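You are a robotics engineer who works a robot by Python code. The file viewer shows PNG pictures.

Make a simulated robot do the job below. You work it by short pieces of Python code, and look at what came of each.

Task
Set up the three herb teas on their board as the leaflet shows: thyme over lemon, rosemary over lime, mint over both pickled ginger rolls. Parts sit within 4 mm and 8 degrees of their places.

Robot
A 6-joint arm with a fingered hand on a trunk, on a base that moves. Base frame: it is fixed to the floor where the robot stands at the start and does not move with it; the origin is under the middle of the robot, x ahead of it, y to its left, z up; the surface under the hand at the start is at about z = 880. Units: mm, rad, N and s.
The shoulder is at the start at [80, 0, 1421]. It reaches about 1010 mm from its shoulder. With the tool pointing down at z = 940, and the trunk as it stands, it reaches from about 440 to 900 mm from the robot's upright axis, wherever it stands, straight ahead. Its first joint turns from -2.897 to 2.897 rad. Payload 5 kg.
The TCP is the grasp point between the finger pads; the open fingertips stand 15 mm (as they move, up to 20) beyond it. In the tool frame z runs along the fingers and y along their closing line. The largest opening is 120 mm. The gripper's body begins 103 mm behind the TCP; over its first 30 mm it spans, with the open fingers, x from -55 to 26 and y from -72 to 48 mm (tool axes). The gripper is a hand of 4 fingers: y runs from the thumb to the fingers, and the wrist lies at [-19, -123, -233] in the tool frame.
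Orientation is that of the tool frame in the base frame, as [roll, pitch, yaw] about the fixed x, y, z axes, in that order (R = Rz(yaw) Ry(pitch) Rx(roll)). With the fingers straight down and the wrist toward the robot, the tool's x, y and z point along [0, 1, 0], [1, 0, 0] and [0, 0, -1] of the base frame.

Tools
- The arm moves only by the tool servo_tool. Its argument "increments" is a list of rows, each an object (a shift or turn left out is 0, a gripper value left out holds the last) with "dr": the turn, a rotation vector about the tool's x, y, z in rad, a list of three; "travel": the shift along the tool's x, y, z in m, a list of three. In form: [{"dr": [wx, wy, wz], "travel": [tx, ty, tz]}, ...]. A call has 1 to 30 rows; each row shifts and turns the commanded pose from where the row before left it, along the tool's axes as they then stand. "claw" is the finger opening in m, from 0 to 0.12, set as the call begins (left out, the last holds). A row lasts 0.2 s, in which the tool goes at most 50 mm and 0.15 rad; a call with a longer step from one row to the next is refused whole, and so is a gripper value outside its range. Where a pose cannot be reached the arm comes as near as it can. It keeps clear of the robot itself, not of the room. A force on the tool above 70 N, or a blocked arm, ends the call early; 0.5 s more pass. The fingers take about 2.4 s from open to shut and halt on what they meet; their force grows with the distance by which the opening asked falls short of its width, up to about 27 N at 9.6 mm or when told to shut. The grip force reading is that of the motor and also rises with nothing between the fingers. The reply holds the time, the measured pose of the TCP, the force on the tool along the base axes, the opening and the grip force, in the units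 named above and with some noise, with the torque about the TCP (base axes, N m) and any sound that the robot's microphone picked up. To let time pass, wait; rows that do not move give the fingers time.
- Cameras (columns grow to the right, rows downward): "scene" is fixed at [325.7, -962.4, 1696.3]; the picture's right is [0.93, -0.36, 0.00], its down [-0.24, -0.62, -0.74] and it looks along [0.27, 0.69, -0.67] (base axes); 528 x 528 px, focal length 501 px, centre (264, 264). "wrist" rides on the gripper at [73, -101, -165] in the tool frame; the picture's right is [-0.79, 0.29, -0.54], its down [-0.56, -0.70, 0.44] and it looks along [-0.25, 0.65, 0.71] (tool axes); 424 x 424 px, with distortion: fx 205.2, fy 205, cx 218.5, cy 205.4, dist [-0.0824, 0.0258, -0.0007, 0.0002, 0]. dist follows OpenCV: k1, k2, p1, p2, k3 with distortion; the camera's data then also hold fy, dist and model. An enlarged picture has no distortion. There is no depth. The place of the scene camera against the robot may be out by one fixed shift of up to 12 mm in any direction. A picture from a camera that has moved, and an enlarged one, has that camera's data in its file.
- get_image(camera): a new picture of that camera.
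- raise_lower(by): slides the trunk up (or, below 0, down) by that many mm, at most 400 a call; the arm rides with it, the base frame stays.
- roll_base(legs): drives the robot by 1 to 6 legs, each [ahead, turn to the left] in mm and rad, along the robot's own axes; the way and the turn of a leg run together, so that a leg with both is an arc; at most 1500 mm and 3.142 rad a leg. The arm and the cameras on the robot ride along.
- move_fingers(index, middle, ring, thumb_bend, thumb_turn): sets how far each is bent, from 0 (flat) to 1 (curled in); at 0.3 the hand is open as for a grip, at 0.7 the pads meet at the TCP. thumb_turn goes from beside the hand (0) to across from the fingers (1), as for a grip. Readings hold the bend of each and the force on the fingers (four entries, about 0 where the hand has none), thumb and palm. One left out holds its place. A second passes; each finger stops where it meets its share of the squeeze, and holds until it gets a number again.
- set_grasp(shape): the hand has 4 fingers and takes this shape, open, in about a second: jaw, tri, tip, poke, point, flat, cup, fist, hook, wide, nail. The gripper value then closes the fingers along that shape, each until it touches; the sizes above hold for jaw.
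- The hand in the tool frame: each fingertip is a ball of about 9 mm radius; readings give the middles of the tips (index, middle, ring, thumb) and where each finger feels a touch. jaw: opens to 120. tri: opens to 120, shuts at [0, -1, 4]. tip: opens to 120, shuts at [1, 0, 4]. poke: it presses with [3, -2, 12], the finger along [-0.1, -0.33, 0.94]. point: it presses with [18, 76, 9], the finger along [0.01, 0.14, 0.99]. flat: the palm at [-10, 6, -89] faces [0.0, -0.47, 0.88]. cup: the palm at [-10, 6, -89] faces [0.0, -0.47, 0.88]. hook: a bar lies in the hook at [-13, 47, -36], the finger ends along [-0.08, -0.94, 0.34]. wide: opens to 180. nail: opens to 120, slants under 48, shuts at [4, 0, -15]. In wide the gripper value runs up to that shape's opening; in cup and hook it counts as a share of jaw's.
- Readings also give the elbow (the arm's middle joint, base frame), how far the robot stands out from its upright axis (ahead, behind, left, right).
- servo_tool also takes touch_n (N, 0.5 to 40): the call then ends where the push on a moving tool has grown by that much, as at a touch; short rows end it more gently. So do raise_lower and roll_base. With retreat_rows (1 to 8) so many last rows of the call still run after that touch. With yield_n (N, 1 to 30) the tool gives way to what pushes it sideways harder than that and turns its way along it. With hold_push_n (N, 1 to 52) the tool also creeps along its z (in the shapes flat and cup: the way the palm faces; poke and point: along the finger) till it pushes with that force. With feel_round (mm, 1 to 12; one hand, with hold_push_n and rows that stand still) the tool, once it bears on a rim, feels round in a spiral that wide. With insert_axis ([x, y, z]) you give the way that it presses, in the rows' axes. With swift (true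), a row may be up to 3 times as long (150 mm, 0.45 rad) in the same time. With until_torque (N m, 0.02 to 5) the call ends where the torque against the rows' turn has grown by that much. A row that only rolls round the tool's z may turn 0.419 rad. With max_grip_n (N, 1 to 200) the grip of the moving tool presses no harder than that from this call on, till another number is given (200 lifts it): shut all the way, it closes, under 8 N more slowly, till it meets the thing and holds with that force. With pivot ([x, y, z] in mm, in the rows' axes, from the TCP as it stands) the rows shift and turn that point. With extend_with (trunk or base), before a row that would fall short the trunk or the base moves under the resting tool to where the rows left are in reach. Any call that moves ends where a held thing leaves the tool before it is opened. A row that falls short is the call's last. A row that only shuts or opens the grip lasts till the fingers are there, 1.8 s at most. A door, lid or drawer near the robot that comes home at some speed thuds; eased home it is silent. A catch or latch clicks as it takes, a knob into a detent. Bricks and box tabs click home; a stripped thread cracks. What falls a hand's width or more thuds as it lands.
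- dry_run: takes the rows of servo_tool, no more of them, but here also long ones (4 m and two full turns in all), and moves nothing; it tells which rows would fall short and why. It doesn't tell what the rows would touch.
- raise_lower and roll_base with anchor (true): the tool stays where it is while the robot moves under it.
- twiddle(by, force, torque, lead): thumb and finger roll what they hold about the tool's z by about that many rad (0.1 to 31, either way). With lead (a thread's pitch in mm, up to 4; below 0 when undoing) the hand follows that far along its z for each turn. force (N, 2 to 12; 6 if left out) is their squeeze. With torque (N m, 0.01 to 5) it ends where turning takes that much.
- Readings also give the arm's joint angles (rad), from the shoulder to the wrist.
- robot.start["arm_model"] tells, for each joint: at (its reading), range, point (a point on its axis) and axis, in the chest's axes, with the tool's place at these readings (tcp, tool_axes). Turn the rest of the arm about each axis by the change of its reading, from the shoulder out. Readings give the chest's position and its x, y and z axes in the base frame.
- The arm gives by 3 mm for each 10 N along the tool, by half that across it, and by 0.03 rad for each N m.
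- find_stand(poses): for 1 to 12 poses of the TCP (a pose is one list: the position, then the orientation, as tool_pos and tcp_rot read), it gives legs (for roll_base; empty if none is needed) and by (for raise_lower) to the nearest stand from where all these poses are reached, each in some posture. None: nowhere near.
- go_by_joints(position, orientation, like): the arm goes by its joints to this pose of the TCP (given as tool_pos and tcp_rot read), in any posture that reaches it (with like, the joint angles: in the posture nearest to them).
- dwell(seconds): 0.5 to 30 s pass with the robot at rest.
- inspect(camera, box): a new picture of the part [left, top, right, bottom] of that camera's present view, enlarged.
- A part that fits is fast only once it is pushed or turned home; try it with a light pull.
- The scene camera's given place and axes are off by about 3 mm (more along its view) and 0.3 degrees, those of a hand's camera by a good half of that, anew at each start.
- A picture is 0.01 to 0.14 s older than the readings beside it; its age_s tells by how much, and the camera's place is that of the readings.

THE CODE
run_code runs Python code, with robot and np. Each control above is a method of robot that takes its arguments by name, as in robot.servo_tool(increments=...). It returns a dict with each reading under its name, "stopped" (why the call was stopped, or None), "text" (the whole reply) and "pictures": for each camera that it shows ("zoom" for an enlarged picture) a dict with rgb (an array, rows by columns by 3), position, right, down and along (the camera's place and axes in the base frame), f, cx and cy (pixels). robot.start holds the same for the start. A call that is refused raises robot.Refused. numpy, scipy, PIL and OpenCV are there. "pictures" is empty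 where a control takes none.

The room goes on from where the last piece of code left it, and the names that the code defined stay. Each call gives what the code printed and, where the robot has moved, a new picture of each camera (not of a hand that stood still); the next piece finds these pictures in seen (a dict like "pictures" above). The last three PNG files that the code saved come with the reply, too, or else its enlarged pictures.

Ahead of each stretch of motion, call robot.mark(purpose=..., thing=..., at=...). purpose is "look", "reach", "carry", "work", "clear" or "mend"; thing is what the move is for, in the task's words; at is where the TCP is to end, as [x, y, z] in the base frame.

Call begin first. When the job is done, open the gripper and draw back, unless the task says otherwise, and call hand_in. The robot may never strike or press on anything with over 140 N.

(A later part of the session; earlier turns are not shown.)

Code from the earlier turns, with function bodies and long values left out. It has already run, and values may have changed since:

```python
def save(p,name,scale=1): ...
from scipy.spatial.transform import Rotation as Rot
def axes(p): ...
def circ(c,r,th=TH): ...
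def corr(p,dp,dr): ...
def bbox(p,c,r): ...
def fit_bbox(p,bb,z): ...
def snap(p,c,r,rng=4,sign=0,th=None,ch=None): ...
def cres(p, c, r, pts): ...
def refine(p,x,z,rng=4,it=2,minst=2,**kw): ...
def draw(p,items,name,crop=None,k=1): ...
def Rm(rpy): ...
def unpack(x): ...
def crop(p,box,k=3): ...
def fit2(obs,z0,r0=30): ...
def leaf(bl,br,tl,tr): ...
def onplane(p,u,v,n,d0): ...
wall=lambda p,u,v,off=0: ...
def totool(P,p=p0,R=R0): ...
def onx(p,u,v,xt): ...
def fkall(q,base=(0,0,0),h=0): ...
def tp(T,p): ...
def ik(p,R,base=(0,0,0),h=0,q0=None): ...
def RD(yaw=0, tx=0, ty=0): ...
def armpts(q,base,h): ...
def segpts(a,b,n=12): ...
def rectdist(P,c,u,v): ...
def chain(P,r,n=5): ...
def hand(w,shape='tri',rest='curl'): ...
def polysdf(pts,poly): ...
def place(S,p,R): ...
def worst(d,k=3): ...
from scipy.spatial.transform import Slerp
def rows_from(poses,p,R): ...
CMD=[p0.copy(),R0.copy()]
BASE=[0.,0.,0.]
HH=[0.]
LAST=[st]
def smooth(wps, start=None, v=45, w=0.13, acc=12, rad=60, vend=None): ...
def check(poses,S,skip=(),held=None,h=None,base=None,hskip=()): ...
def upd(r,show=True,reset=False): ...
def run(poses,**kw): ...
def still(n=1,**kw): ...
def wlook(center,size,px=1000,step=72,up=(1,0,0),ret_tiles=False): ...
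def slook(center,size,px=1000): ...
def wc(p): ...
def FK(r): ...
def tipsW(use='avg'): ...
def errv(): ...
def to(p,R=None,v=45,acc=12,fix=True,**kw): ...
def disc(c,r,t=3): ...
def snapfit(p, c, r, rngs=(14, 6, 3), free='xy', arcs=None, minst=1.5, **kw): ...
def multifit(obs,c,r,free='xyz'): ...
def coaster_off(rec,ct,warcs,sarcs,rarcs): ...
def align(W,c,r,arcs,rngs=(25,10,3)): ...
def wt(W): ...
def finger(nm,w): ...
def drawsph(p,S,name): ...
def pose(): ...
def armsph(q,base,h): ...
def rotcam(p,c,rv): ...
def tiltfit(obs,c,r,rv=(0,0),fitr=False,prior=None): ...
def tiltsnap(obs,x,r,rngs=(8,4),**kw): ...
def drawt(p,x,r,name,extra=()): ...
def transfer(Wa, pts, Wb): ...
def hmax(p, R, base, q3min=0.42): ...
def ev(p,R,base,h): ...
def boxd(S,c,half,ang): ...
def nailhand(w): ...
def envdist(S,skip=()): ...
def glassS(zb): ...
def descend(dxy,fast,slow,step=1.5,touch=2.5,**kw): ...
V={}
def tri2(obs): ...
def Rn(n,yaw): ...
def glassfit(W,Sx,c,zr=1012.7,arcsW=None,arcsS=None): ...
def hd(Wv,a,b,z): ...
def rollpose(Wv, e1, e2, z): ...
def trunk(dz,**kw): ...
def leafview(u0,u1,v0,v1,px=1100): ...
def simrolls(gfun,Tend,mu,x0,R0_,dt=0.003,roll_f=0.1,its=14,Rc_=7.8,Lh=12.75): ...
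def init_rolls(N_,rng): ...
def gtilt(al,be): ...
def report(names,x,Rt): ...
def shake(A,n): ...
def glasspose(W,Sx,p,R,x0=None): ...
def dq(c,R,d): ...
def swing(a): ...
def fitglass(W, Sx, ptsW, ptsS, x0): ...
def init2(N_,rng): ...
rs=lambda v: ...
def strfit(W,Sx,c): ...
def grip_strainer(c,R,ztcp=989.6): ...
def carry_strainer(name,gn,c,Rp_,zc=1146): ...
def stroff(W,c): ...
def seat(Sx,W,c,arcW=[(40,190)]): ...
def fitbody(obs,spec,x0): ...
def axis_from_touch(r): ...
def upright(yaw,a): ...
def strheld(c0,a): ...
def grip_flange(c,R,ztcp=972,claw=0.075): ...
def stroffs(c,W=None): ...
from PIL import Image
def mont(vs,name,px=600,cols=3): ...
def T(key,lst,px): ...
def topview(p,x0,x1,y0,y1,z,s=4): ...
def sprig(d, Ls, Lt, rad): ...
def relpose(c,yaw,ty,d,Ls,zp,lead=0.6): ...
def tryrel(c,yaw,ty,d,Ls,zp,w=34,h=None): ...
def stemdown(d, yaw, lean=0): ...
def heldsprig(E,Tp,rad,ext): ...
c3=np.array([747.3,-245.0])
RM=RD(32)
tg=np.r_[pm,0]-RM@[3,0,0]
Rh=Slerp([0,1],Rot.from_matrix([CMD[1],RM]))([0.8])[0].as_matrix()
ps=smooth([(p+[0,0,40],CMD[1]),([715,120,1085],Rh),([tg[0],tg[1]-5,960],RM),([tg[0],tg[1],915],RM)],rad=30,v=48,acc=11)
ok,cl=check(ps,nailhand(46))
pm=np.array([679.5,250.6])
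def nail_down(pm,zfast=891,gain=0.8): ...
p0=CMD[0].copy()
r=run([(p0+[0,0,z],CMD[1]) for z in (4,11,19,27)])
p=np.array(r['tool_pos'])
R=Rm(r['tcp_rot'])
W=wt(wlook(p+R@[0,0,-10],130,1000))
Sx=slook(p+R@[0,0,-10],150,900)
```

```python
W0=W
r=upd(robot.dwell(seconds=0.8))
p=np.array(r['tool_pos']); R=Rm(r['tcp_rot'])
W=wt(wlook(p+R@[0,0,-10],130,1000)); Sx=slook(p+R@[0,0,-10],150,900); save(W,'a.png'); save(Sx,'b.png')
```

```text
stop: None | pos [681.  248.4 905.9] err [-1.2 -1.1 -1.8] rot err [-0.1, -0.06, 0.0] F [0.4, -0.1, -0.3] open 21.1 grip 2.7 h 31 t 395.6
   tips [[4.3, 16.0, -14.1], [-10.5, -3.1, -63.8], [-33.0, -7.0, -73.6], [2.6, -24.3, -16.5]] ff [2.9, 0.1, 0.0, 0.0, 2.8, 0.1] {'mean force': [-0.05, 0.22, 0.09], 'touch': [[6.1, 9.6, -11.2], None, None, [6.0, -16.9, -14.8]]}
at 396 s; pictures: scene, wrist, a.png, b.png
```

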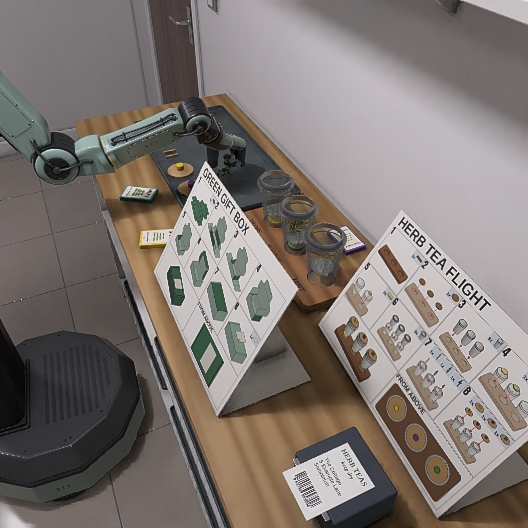

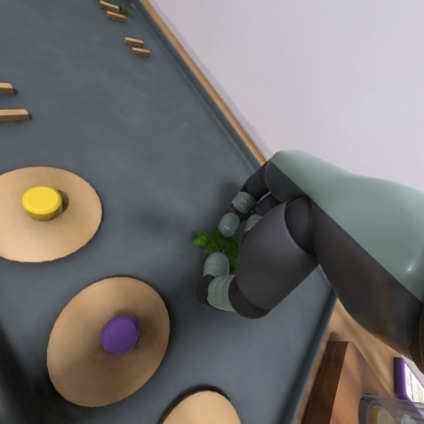

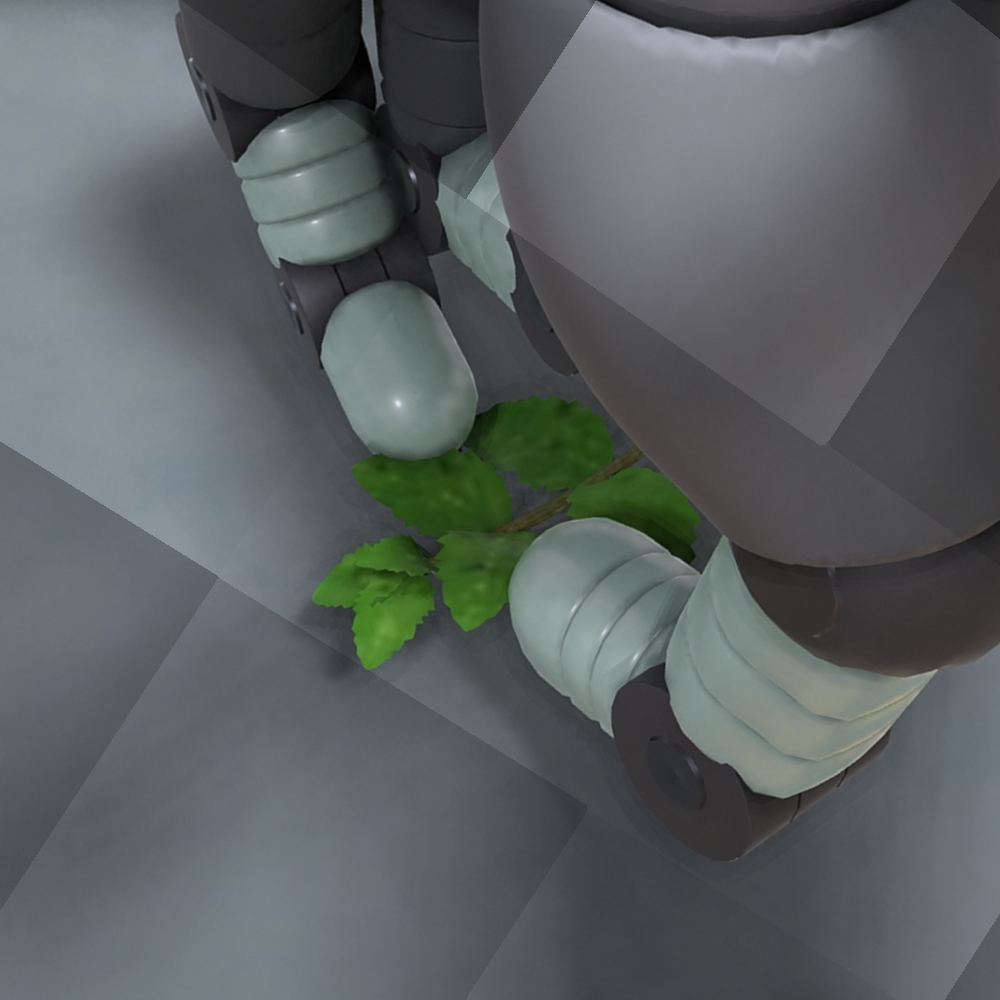

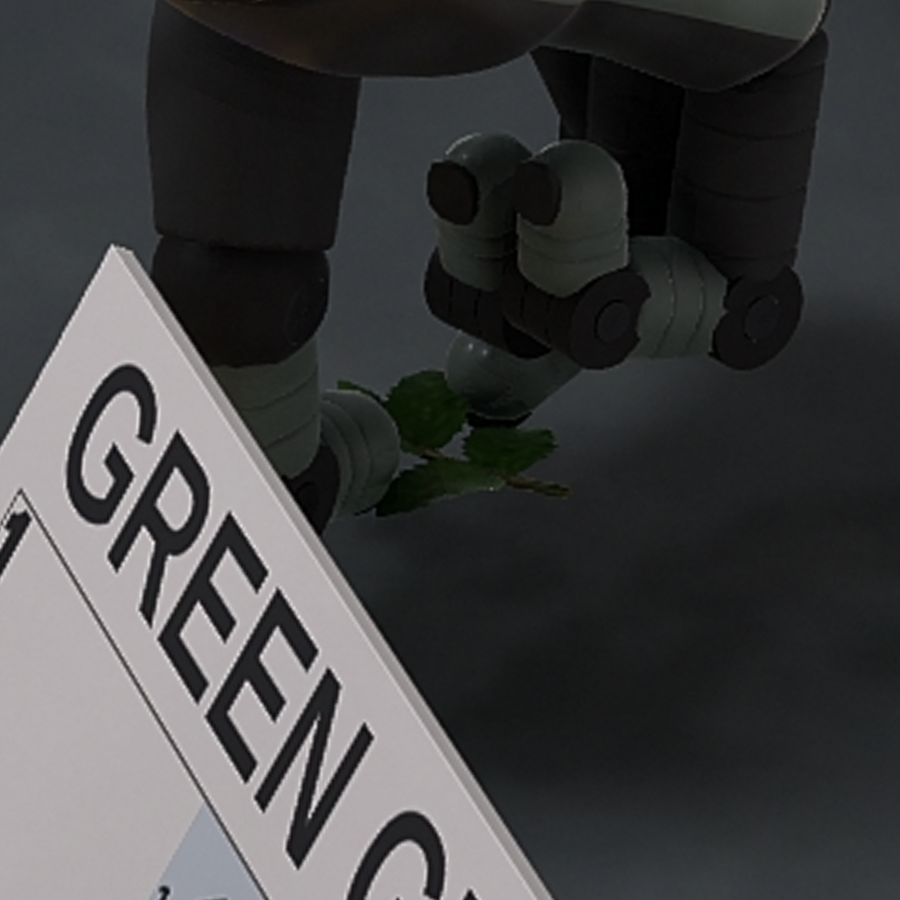

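```python
n1=totool(tri2([(W,(570,497)),(Sx,(500,480))])[0],p,R); n2=totool(tri2([(W,(500,531)),(Sx,(425,457))])[0],p,R); print(n1,n2)
Em=np.array([-28,-2,-11.5]); Tm=np.array([26,-4,-7]); Cm=(Em+Tm)/2
HM=np.array([[*(Em+(Tm-Em)*s+[0,l,0]),rr] for s,l,rr in [(0,0,2),(.15,0,2),(.35,-13,8),(.35,13,8),(.4,0,4),(.7,-9,8),(.7,9,8),(.95,0,7)]])
best=[]
for ty in (36,40,44):
  for yaw in (-60,-70,-80,-90):
    for zp in np.arange(1046,1075,3):
        Rr=RD(yaw,0,ty); pp=np.r_[c3,zp]-Rr@Cm
        q,e=ik(pp,Rr,BASE,HH[0],[0,0.7,0,1.2,-0.2,-1.0,1.0]); dd=envdist(np.vstack([armsph(q,BASE,HH[0]),place(nailhand(40),pp,Rr)]))
        if min(v for k,v in dd.items() if k!='gift')>7: print(ty,yaw,zp,round(e,1),q[3:].round(2).tolist(),worst(dd,3)); break
```

```text
[-11.2  -1.4  -8.4] [  1.6  -4.3 -10.1]
36 -60 1049 0.0 [1.11, 0.29, -1.0, 0.5] [('I3', 7.4), ('gift', 8.4), ('G3', 19.3)]
36 -70 1049 0.0 [1.19, 0.09, -1.0, 0.76] [('I3', 7.4), ('gift', 12.9), ('G3', 19.3)]
36 -80 1049 0.0 [1.22, -0.11, -1.02, 1.02] [('I3', 7.4), ('gift', 17.8), ('G3', 19.3)]
36 -90 1049 0.0 [1.22, -0.3, -1.06, 1.26] [('I3', 7.4), ('gift', 10.5), ('I2', 19.0)]
40 -60 1049 0.0 [1.11, 0.37, -0.97, 0.49] [('gift', -3.6), ('I3', 7.1), ('G3', 16.7)]
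40 -70 1049 0.0 [1.2, 0.16, -0.95, 0.75] [('gift', 0.5), ('I3', 7.1), ('G3', 16.7)]
40 -80 1049 0.0 [1.24, -0.06, -0.96, 1.02] [('I3', 7.1), ('gift', 7.4), ('G3', 16.7)]
40 -90 1049 0.0 [1.25, -0.28, -1.0, 1.29] [('gift', 5.5), ('I3', 7.1), ('G3', 16.7)]
44 -60 1052 0.0 [1.11, 0.45, -0.94, 0.47] [('gift', -13.2), ('I3', 8.9), ('G3', 16.4)]
44 -70 1052 0.0 [1.21, 0.23, -0.91, 0.75] [('gift', -9.7), ('I3', 8.9), ('G3', 16.4)]
44 -80 1052 0.0 [1.26, -0.01, -0.91, 1.03] [('gift', -3.6), ('I3', 8.9), ('G3', 16.4)]
44 -90 1052 0.0 [1.28, -0.25, -0.94, 1.31] [('gift', 2.1), ('I3', 9.0), ('G3', 16.4)]
at 396 s; pictures: none, as the robot has not moved
```

```python
Rr=RD(-78,0,36); pp=np.r_[c3,1054]-Rr@Cm
ps=smooth([([685,215,985],RD(15,0,3)),([715,40,1090],RD(-42,0,18)),(pp+[0,30,34],Rr),(pp,Rr)],rad=35,v=48,acc=11)
ok,cl=check(ps,nailhand(22),held=HM)
if ok and cl>5:
    r=run(ps)
    p=np.array(r['tool_pos']); R=Rm(r['tcp_rot'])
    W=wt(wlook(p+R@Cm,150,1000)); Sx=slook(p+R@Cm,180,900)
    draw(W,[(np.r_[c3,1039],37.2)],'a.png'); draw(Sx,[(np.r_[c3,1040],37.2)],'b.png')
    print(p+R@Em,p+R@Tm)
```

```text
rows 21 ikerr 0.0 q3min 1.23 q5max 1.57 dq 0.11 [('held-I3', 9.0), ('I3', 12.1), ('held-G3', 18.6), ('gift', 22.4)]
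stop: None | pos [ 753.9 -247.9 1045.4] err [-0.1 -1.3 -1.7] rot err [-0.01, -0.1, 0.07] F [0.0, -0.6, -0.1] open 14.7 grip 5.0 h 31 t 400.0
   tips [[4.4, 15.1, -14.4], [-11.3, -2.9, -66.9], [-33.1, -6.5, -75.9], [2.3, -20.5, -17.0]] ff [6.0, 0.0, 0.0, 0.0, 8.7, 0.1] {'touch': [[6.9, 9.1, -7.5], None, None, [5.1, -15.8, -8.0]], "joints allow a turn about the tool's z of": [1.222, -1.571]}
[ 724.7 -252.1 1038.2] [ 769.6 -240.4 1066.4]
at 400 s; pictures: scene, wrist, a.png, b.png
```

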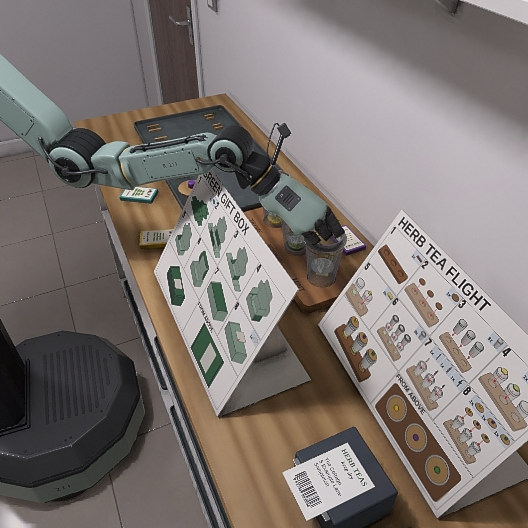

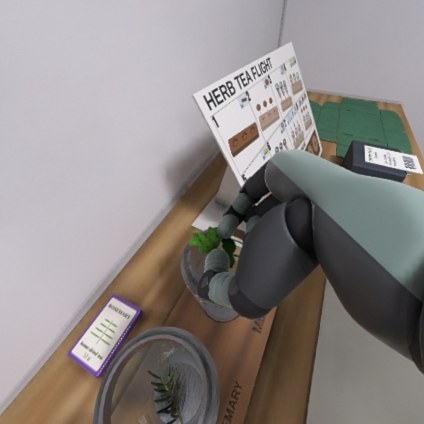

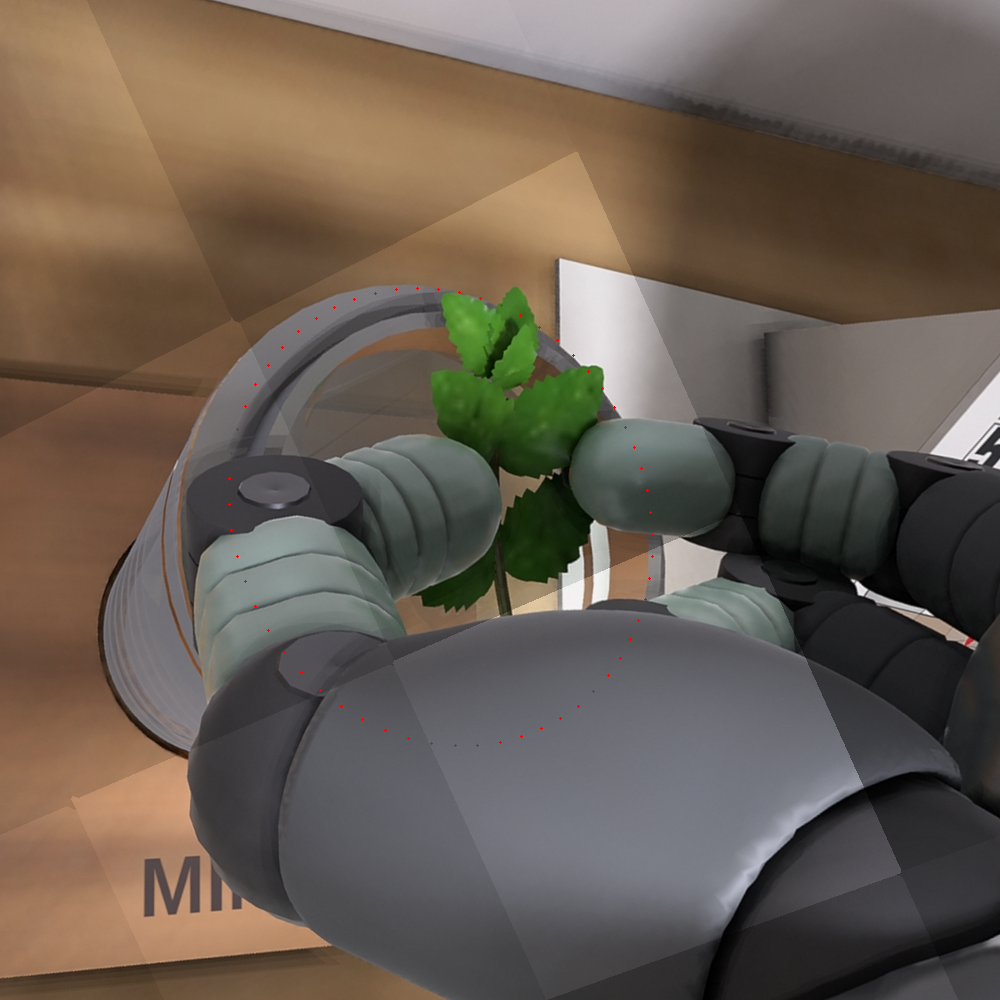

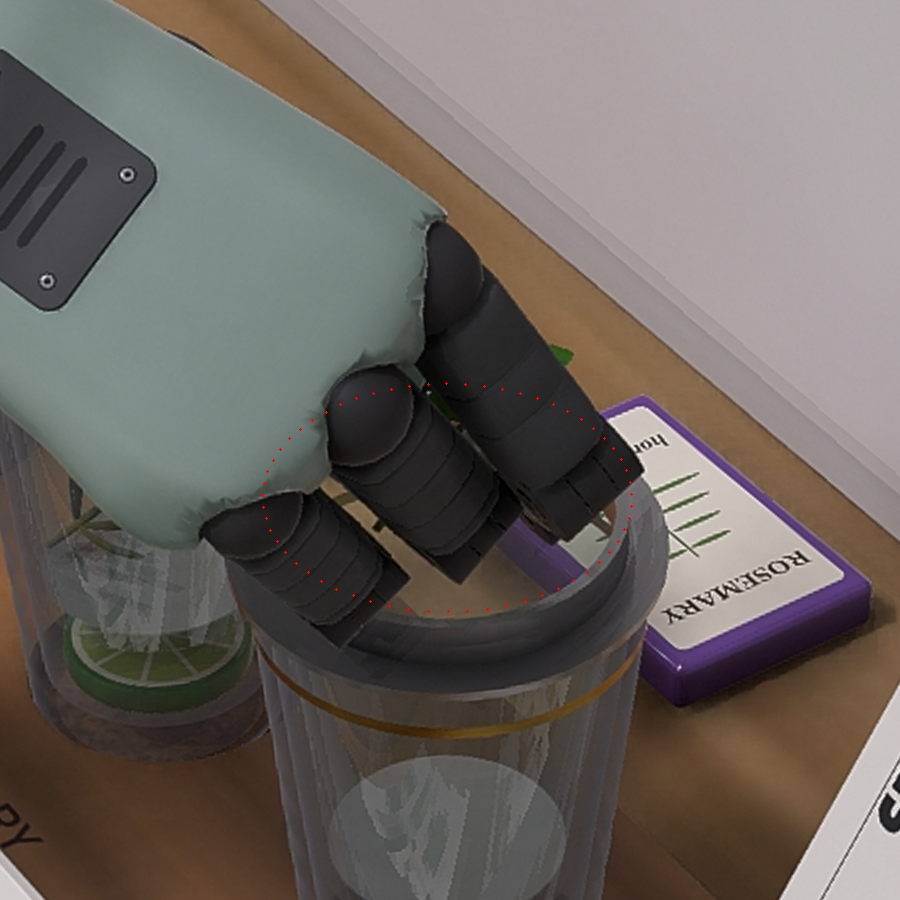

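```python
robot.mark(purpose='clear',thing='mint',at=[float(v) for v in CMD[0]])
r=still(2,claw=0.046)
W=wt(wlook([*c3,990],170,1000)); Sx=slook([*c3,990],180,900); save(W,'a.png'); save(Sx,'b.png')
```

```text
stop: None | pos [ 753.5 -245.8 1044.4] err [-0.5  0.8 -2.7] rot err [-0.14, -0.13, 0.03] F [0.5, -0.1, -1.2] open 47.7 grip 0.1 h 31 t 401.6
   tips [[3.5, 32.1, -15.0], [-11.0, -4.1, -56.2], [-32.9, -7.4, -65.6], [2.5, -34.2, -16.9]] ff [0.1, 0.0, 0.1, 0.0, 0.0, 0.0] {'mean force': [-0.08, 0.01, 0.0], "joints allow a turn about the tool's z of": [1.222, -1.571]}
at 402 s; pictures: scene, wrist, a.png, b.png
```

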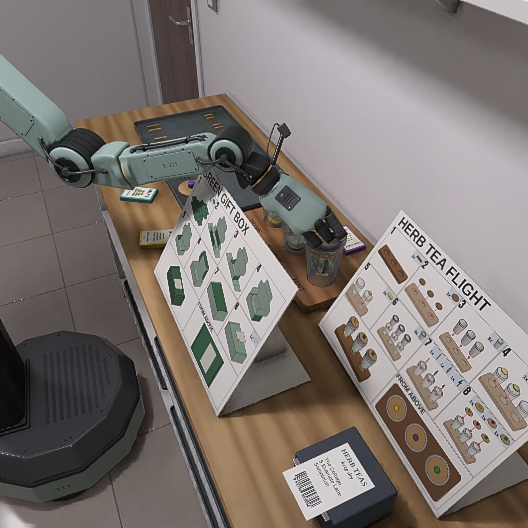

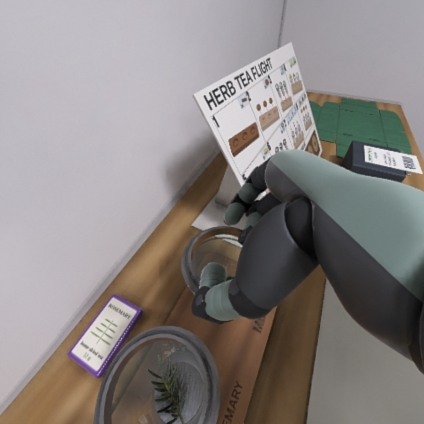

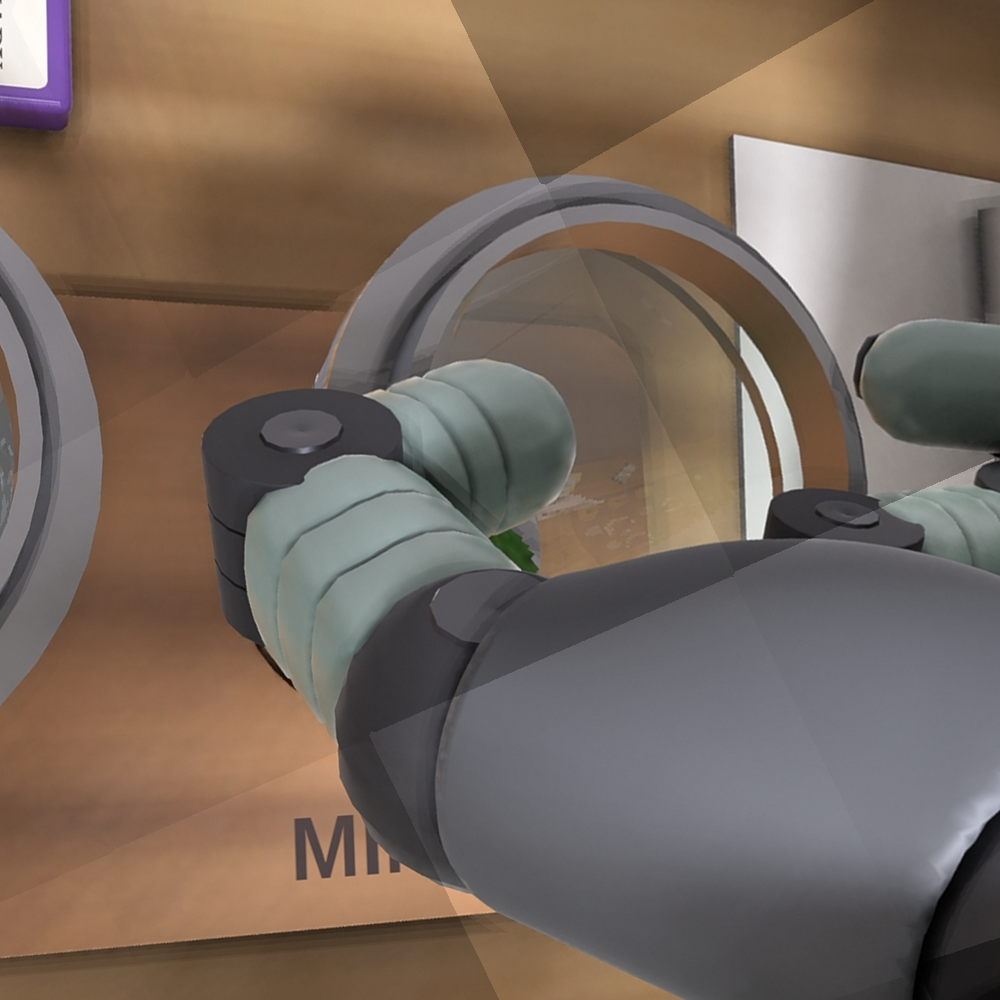

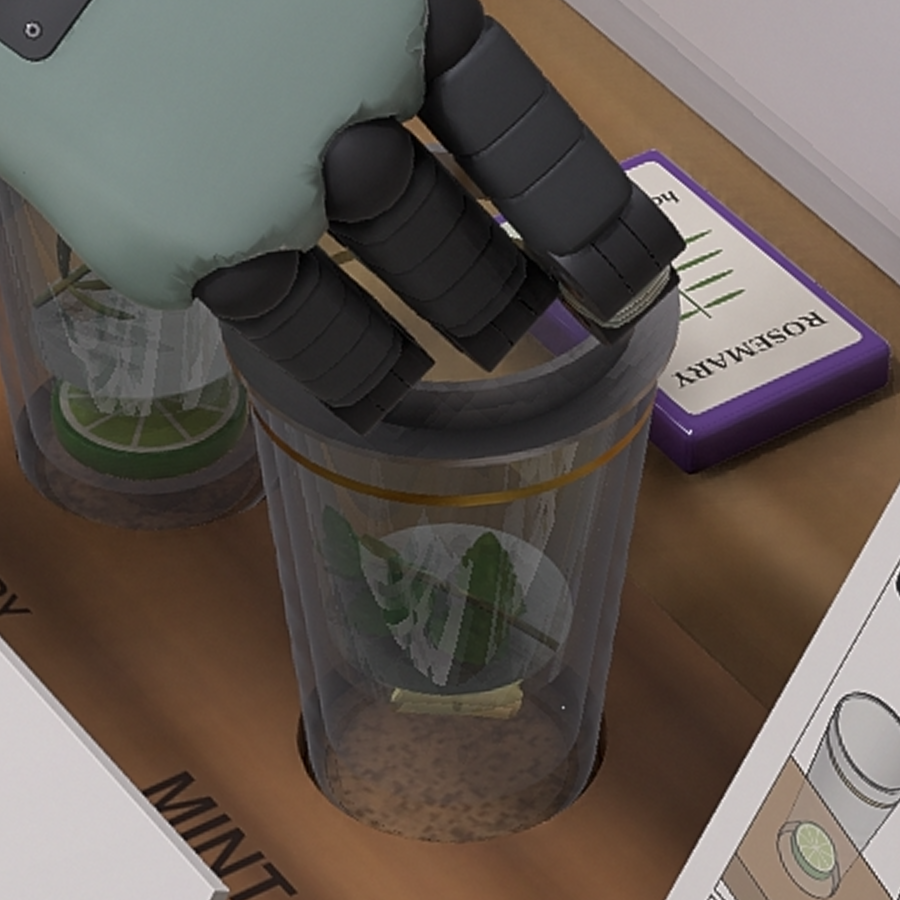

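```python
for ty in (0,-15,-25,-35,-45):
    out=[]
    for h in (31,0,-20,-40,-60,-90,-120):
        R_=RD(72,0,ty); pp=np.array([781,670.5,897])-R_@[1,0,4.5]
        q,e=ik(pp,R_,BASE,h,[0.5,0.9,0,0.6,0.2,-1.3,-0.5]); out.append('X%.0f'%e if e>0.5 else '%.2f/%.2f'%(q[3],q[5]))
    print(ty,out)
for h in (31,-20,-60):
  for yaw in (-40,-60,-80):
    print(h,yaw,tryrel((730.8,-10.8),yaw,36,[-1,0,0],20,1050,h=h))
vs=V['thyme']
for nm,l in [('up leaf1 +y',[(1,323,232),(2,324,233)]),('up leaf2 +y',[(1,311,272),(2,310,269)]),('up leaf -y',[(1,400,281),(2,397,277)]),('low leaf -y',[(1,395,310),(2,394,306)]),('rail far',[(1,373,340),(2,371,333)])]:
    print(nm,T('thyme',l,700))
save(vs[2],'a.png'); save(vs[3],'b.png')
```

```text
0 ['X65', 'X55', 'X49', 'X44', 'X39', 'X32', 'X26']
-15 ['X35', 'X24', 'X18', 'X12', 'X7', '0.30/-0.84', '0.50/-0.98']
-25 ['X19', 'X7', 'X1', '0.48/-0.73', '0.59/-0.81', '0.70/-0.91', '0.78/-1.00']
-35 ['X8', '0.45/-0.52', '0.59/-0.62', '0.69/-0.70', '0.77/-0.77', '0.86/-0.86', '0.93/-0.94']
-45 ['X2', '0.58/-0.46', '0.69/-0.54', '0.78/-0.61', '0.85/-0.67', '0.94/-0.76', '1.02/-0.84']
31 -40 [1.61, 0.35, -1.23, 0.47][('I1', 4.7), ('gift', 8.5)]
31 -60 [1.7, -0.03, -1.2, 0.91][('I1', 4.7), ('G1', 13.1)]
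31 -80 [1.68, -0.4, -1.28, 1.34][('I1', 4.7), ('G1', 13.3)]
-20 -40 [1.69, 0.34, -1.36, 0.51][('I1', 4.7), ('gift', 8.5)]
-20 -60 [1.77, -0.02, -1.33, 0.9][('I1', 4.7), ('G1', 13.1)]
-20 -80 [1.75, -0.39, -1.4, 1.29][('I1', 4.7), ('G1', 13.3)]
-60 -40 [1.73, 0.33, -1.45, 0.55][('I1', 4.7), ('gift', 8.5)]
-60 -60 [1.82, -0.02, -1.43, 0.9][('I1', 4.7), ('G1', 13.1)]
-60 -80 [1.8, -0.38, -1.5, 1.25][('I1', 4.7), ('G1', 13.3)]
up leaf1 +y (array([786.7, 675.1, 902. ]), 1.1)
up leaf2 +y (array([773.8, 676. , 908.3]), 1.0)
up leaf -y (array([770.5, 660.4, 907.5]), 0.8)
low leaf -y (array([766.7, 661.7, 904.2]), 0.9)
rail far (array([757.6, 664.8, 910.2]), 1.0)
at 402 s; pictures: a.png, b.png
```

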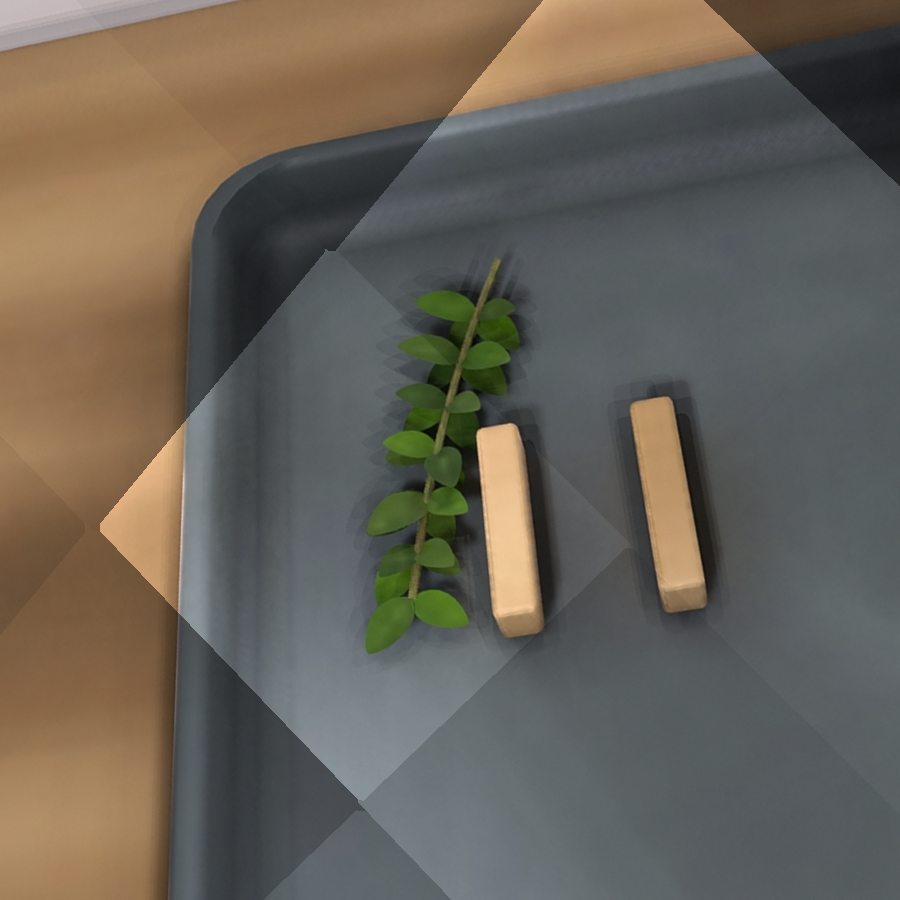

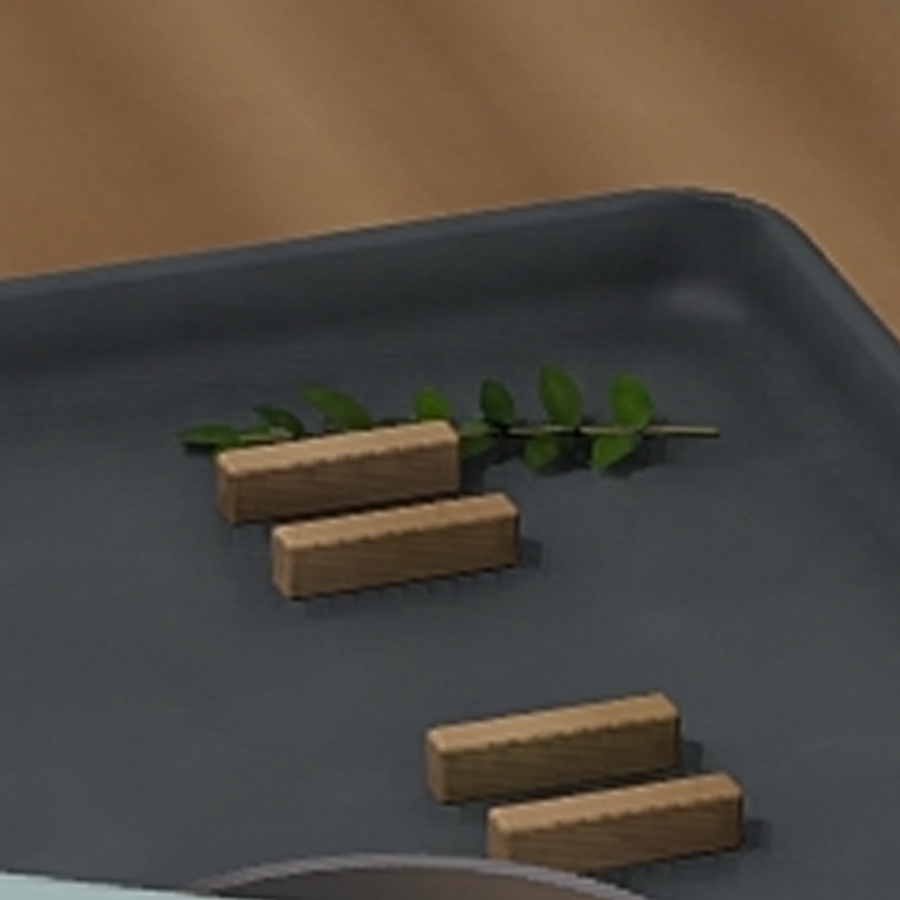

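```python
IB=np.array([0.9,67.4,3.2])
print((RD(0,12,0)@IB).round(1),(RD(0,-12,0)@IB).round(1))
for tx in (12,):
  for yaw in (-45,-30,-15,0,15):
    out=[]
    for h in (31,0,-30):
        R_=RD(yaw,tx,0); pp=np.array([752,676,904])-R_@IB
        q,e=ik(pp,R_,BASE,h,[0.5,0.9,0,0.6,0.2,-1.3,0.5]); out.append('X%.0f'%e if e>0.5 else '%.2f/%.2f'%(q[3],q[5]))
    print('press',tx,yaw,out)
for c_ in ((655,625),(650,590),(640,560)):
  for yaw in (-10,-25,-40,-55,-70):
    out=[]
    for h in (31,0,-30):
        R_=RD(yaw); pp=np.r_[c_,881]
        q,e=ik(pp,R_,BASE,h,[0.5,0.9,0,0.6,0.2,-1.3,0.5]); out.append('X%.0f'%e if e>0.5 else '%.2f/%.2f'%(q[3],q[5]))
    print('pick',c_,yaw,out)
```

```text
[ 65.3   0.9 -17.1] [66.6  0.9 10.9]
press 12 -45 ['X69', 'X61', 'X54']
press 12 -30 ['X44', 'X36', 'X28']
press 12 -15 ['X21', 'X13', 'X6']
press 12 0 ['X4', '0.46/-1.16', '0.62/-1.28']
press 12 15 ['0.51/-1.07', '0.67/-1.19', '0.77/-1.28']
pick (655, 625) -10 ['0.90/-1.20', '1.00/-1.28', '1.09/-1.35']
pick (655, 625) -25 ['0.68/-1.28', '0.82/-1.37', '0.92/-1.45']
pick (655, 625) -40 ['X5', '0.49/-1.40', '0.66/-1.51']
pick (655, 625) -55 ['X27', 'X17', 'X8']
pick (655, 625) -70 ['X49', 'X39', 'X31']
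pick (650, 590) -10 ['1.07/-1.24', '1.16/-1.32', '1.23/-1.39']
pick (650, 590) -25 ['0.91/-1.34', '1.02/-1.42', '1.10/-1.49']
pick (650, 590) -40 ['0.66/-1.42', '0.81/-1.51', '0.91/-1.59']
pick (650, 590) -55 ['X7', '0.41/-1.51', '0.62/-1.63']
pick (650, 590) -70 ['X29', 'X20', 'X11']
pick (640, 560) -10 ['1.21/-1.28', '1.29/-1.36', '1.36/-1.43']
pick (640, 560) -25 ['1.08/-1.39', '1.17/-1.47', '1.25/-1.53']
pick (640, 560) -40 ['0.90/-1.49', '1.00/-1.57', '1.09/-1.64']
pick (640, 560) -55 ['0.62/-1.55', '0.77/-1.64', '0.88/-1.72']
pick (640, 560) -70 ['X10', '0.21/-1.55', '0.56/-1.75']
at 402 s; pictures: none, as the robot has not moved
```

```python
for yaw,tx,ty,c_,z_,off in ((77,12,-15,(752,676),904,IB),(77,12,-25,(752,676),904,IB),(77,12,-32,(752,676),904,IB),(89,12,-20,(700,676),904,IB),(89,0,-15,(665,635),896,[4,0,-15]),(89,0,-8,(655,625),896,[4,0,-15]),(89,0,0,(650,610),896,[4,0,-15]),(77,0,-8,(655,625),896,[4,0,-15])):
    R_=RD(yaw,tx,ty); pp=np.r_[c_,z_]-R_@np.array(off)
    q,e=ik(pp,R_,BASE,HH[0],[0.5,0.9,0,0.6,0.2,-1.3,-0.5]); print(yaw,tx,ty,c_,round(e,1),q.round(2).tolist())
```

```text
77 12 -15 (752, 676) 0.0 [-0.56, 1.06, 0.0, 0.29, 0.22, -0.89, -1.03]
77 12 -25 (752, 676) 0.0 [-0.59, 0.83, 0.0, 0.72, 0.08, -0.97, -0.99]
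77 12 -32 (752, 676) 0.0 [-0.62, 0.75, 0.0, 0.85, -0.01, -0.93, -0.99]
89 12 -20 (700, 676) 0.0 [-0.57, 0.76, 0.0, 0.87, 0.24, -1.15, -1.2]
89 0 -15 (665, 635) 0.0 [-0.54, 0.71, 0.0, 0.81, 0.51, -1.02, -1.28]
89 0 -8 (655, 625) 0.0 [-0.52, 0.75, 0.0, 0.74, 0.56, -1.1, -1.27]
89 0 0 (650, 610) 0.0 [-0.48, 0.84, 0.0, 0.56, 0.63, -1.16, -1.29]
77 0 -8 (655, 625) 0.0 [-0.54, 0.67, 0.0, 0.9, 0.44, -1.05, -0.99]
at 402 s; pictures: none, as the robot has not moved
```

```python
RP=RD(77,12,-25); CP=np.array([753.0,676.3]); pp=np.r_[CP,928]-RP@IB
p=CMD[0].copy()
ps=smooth([(p+[0,15,42],CMD[1]),([725,60,1098],RD(-25,3,15)),([715,330,1050],RD(30,7,-5)),(pp+[0,-10,30],RP),(pp,RP)],rad=30,v=49,acc=11,w=0.14)
ok,cl=check(ps[:3],nailhand(60)); ok2,cl2=check(ps[2:],hand(120,'tip'))
if ok and ok2 and min(cl,cl2)>5:
    robot.mark(purpose='reach',thing='thyme',at=[float(v) for v in pp-[0,0,24]])
    r=run(ps[:4])
    if not r['stopped']: r=run(ps[4:],claw=0.12)
    W=wt(wlook([765,673,892],130,1000)); Sx=slook([765,673,895],130,900); V['thyme']+=[W,Sx]
    Image.fromarray(topview(W,700,830,620,720,892,8)).save('a.png'); save(Sx,'b.png')
    print(tipsW())
```

```text
rows 3 ikerr 0.0 q3min 1.25 q5max 1.16 dq 0.07 [('I3', 13.1), ('G3', 25.0), ('gift', 28.1), ('arm-gift', 28.7)]
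rows 26 ikerr 0.0 q3min 0.80 q5max 1.66 dq 0.14 [('I2', 41.1), ('I3', 44.6), ('I1', 45.1), ('arm-gift', 50.4)]
stop: None | pos [ 751.7 -188.4 1086. ] err [ 2.  -0.6 -4.4] rot err [-0.19, -0.1, 0.21] F [-0.5, -0.4, -0.5] open 47.7 grip 0.0 h 32 t 403.0
   tips [[3.5, 32.1, -15.0], [-11.0, -4.1, -56.2], [-32.9, -7.4, -65.6], [2.5, -34.2, -16.9]] ff [0.0, 0.1, 0.1, 0.1, 0.1, 0.1] {"joints allow a turn about the tool's z of": [1.571, -1.92]}
stop: None | pos [739.4 612.8 943.7] err [ 1.6 -0.  -1.5] rot err [-0.14, -0.2, 0.16] F [0.7, 0.2, -1.3] open 108.7 grip 0.1 h 31 t 408.8
   tips [[-0.6, 68.0, 2.9], [-11.0, -4.1, -56.2], [-32.9, -7.4, -65.6], [0.1, -70.3, 2.6]] ff [0.1, 0.1, 0.1, 0.0, 0.1, 0.1] {"joints allow a turn about the tool's z of": [1.571, -0.349]}
[[ 755.9  676.7  927.1]
 [ 727.4  623.4  998.9]
 [ 743.   620.3 1017. ]
 [ 724.9  545.1  956.1]]
at 411 s; pictures: scene, wrist, a.png, b.png
```

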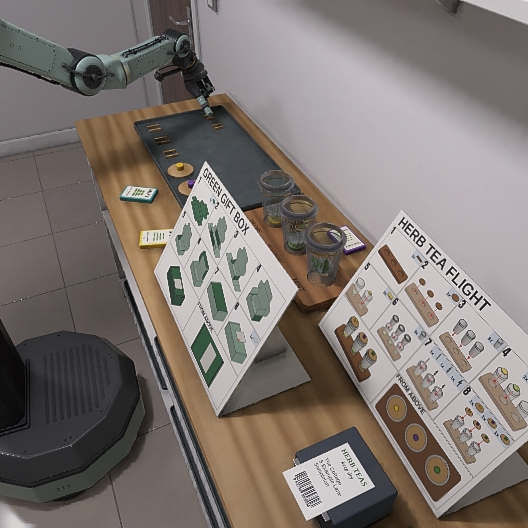

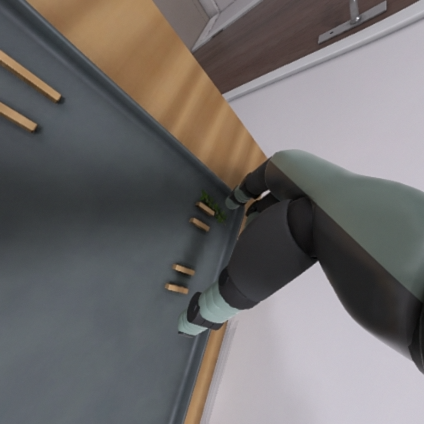

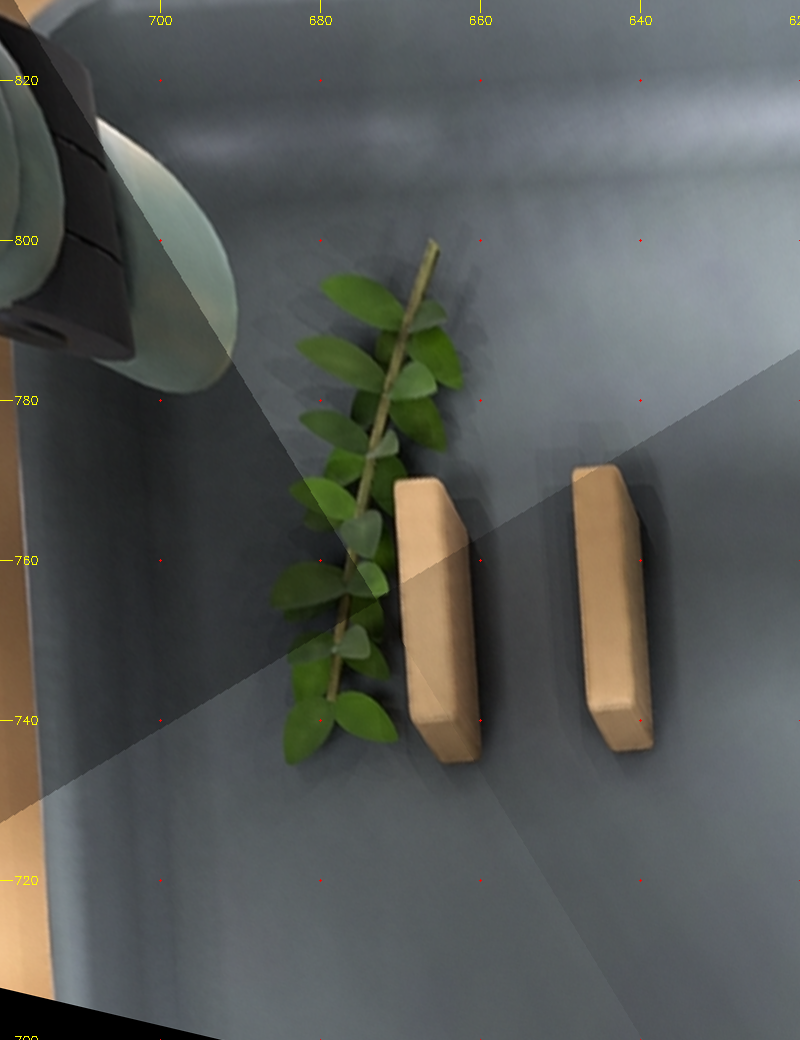

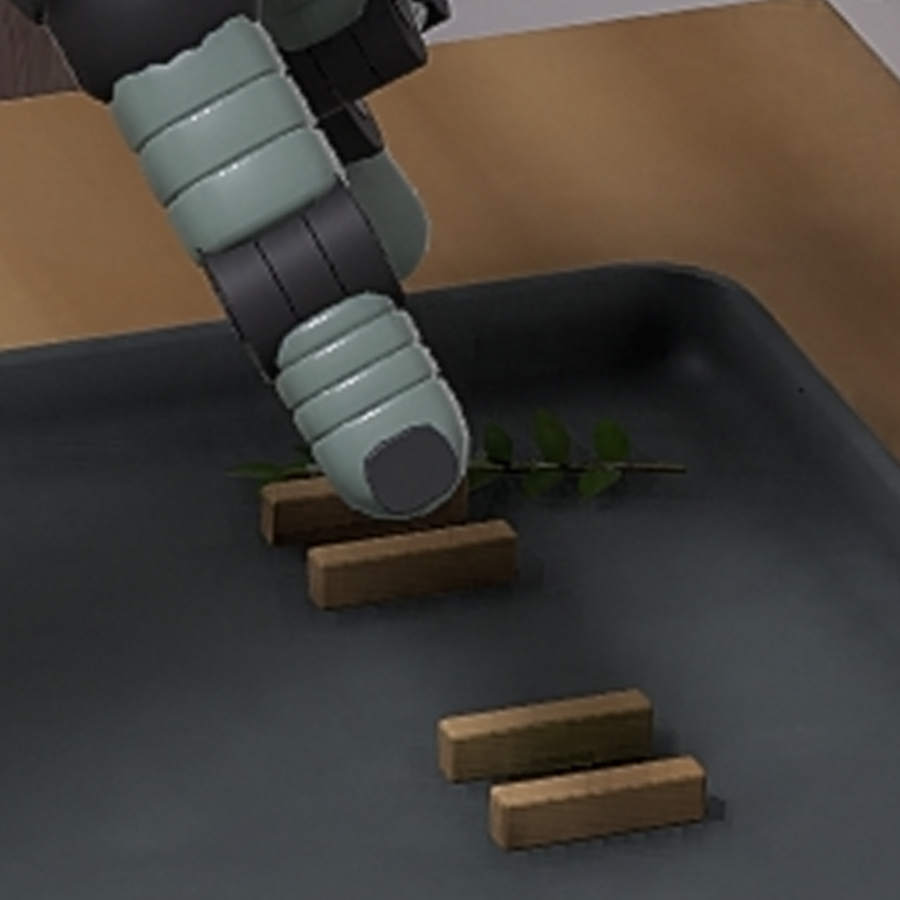

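```python
r=descend([-0.8,0.3],17,13.5,step=1.5,touch=1.5)
print(tipsW())
W=wt(wlook([765,673,892],130,1000)); Sx=slook([765,673,895],130,900)
save(W,'a.png'); save(Sx,'b.png')
```

```text
stop: stopped in row 12: the force on the tool changed by as much as was asked; the commanded pose now lies on the row's line, as far along as the tool got | pos [737.1 613.1 918.2] err [0. 0. 0.] rot err [0.0, 0.0, 0.0] F [0.5, -0.1, 0.4] open 107.4 grip 0.1 h 31 t 416.2
   tips [[-0.6, 68.0, 2.9], [-11.0, -4.1, -56.2], [-32.9, -7.4, -65.6], [0.1, -70.3, 2.6]] ff [1.1, 0.1, 0.2, 0.0, 0.0, 0.0] {'touch': [[4.0, 77.3, 9.9], None, None, None], "joints allow a turn about the tool's z of": [1.396, -0.175], 'stopped in row 12': "the force on the tool changed by as much as was asked; the commanded pose now lies on the row's line, as far along as the tool got"}
[[753.6 677.1 901.9]
 [725.  623.5 973.4]
 [740.5 620.4 991.5]
 [722.6 545.3 930.3]]
at 419 s; pictures: scene, wrist, a.png, b.png
```

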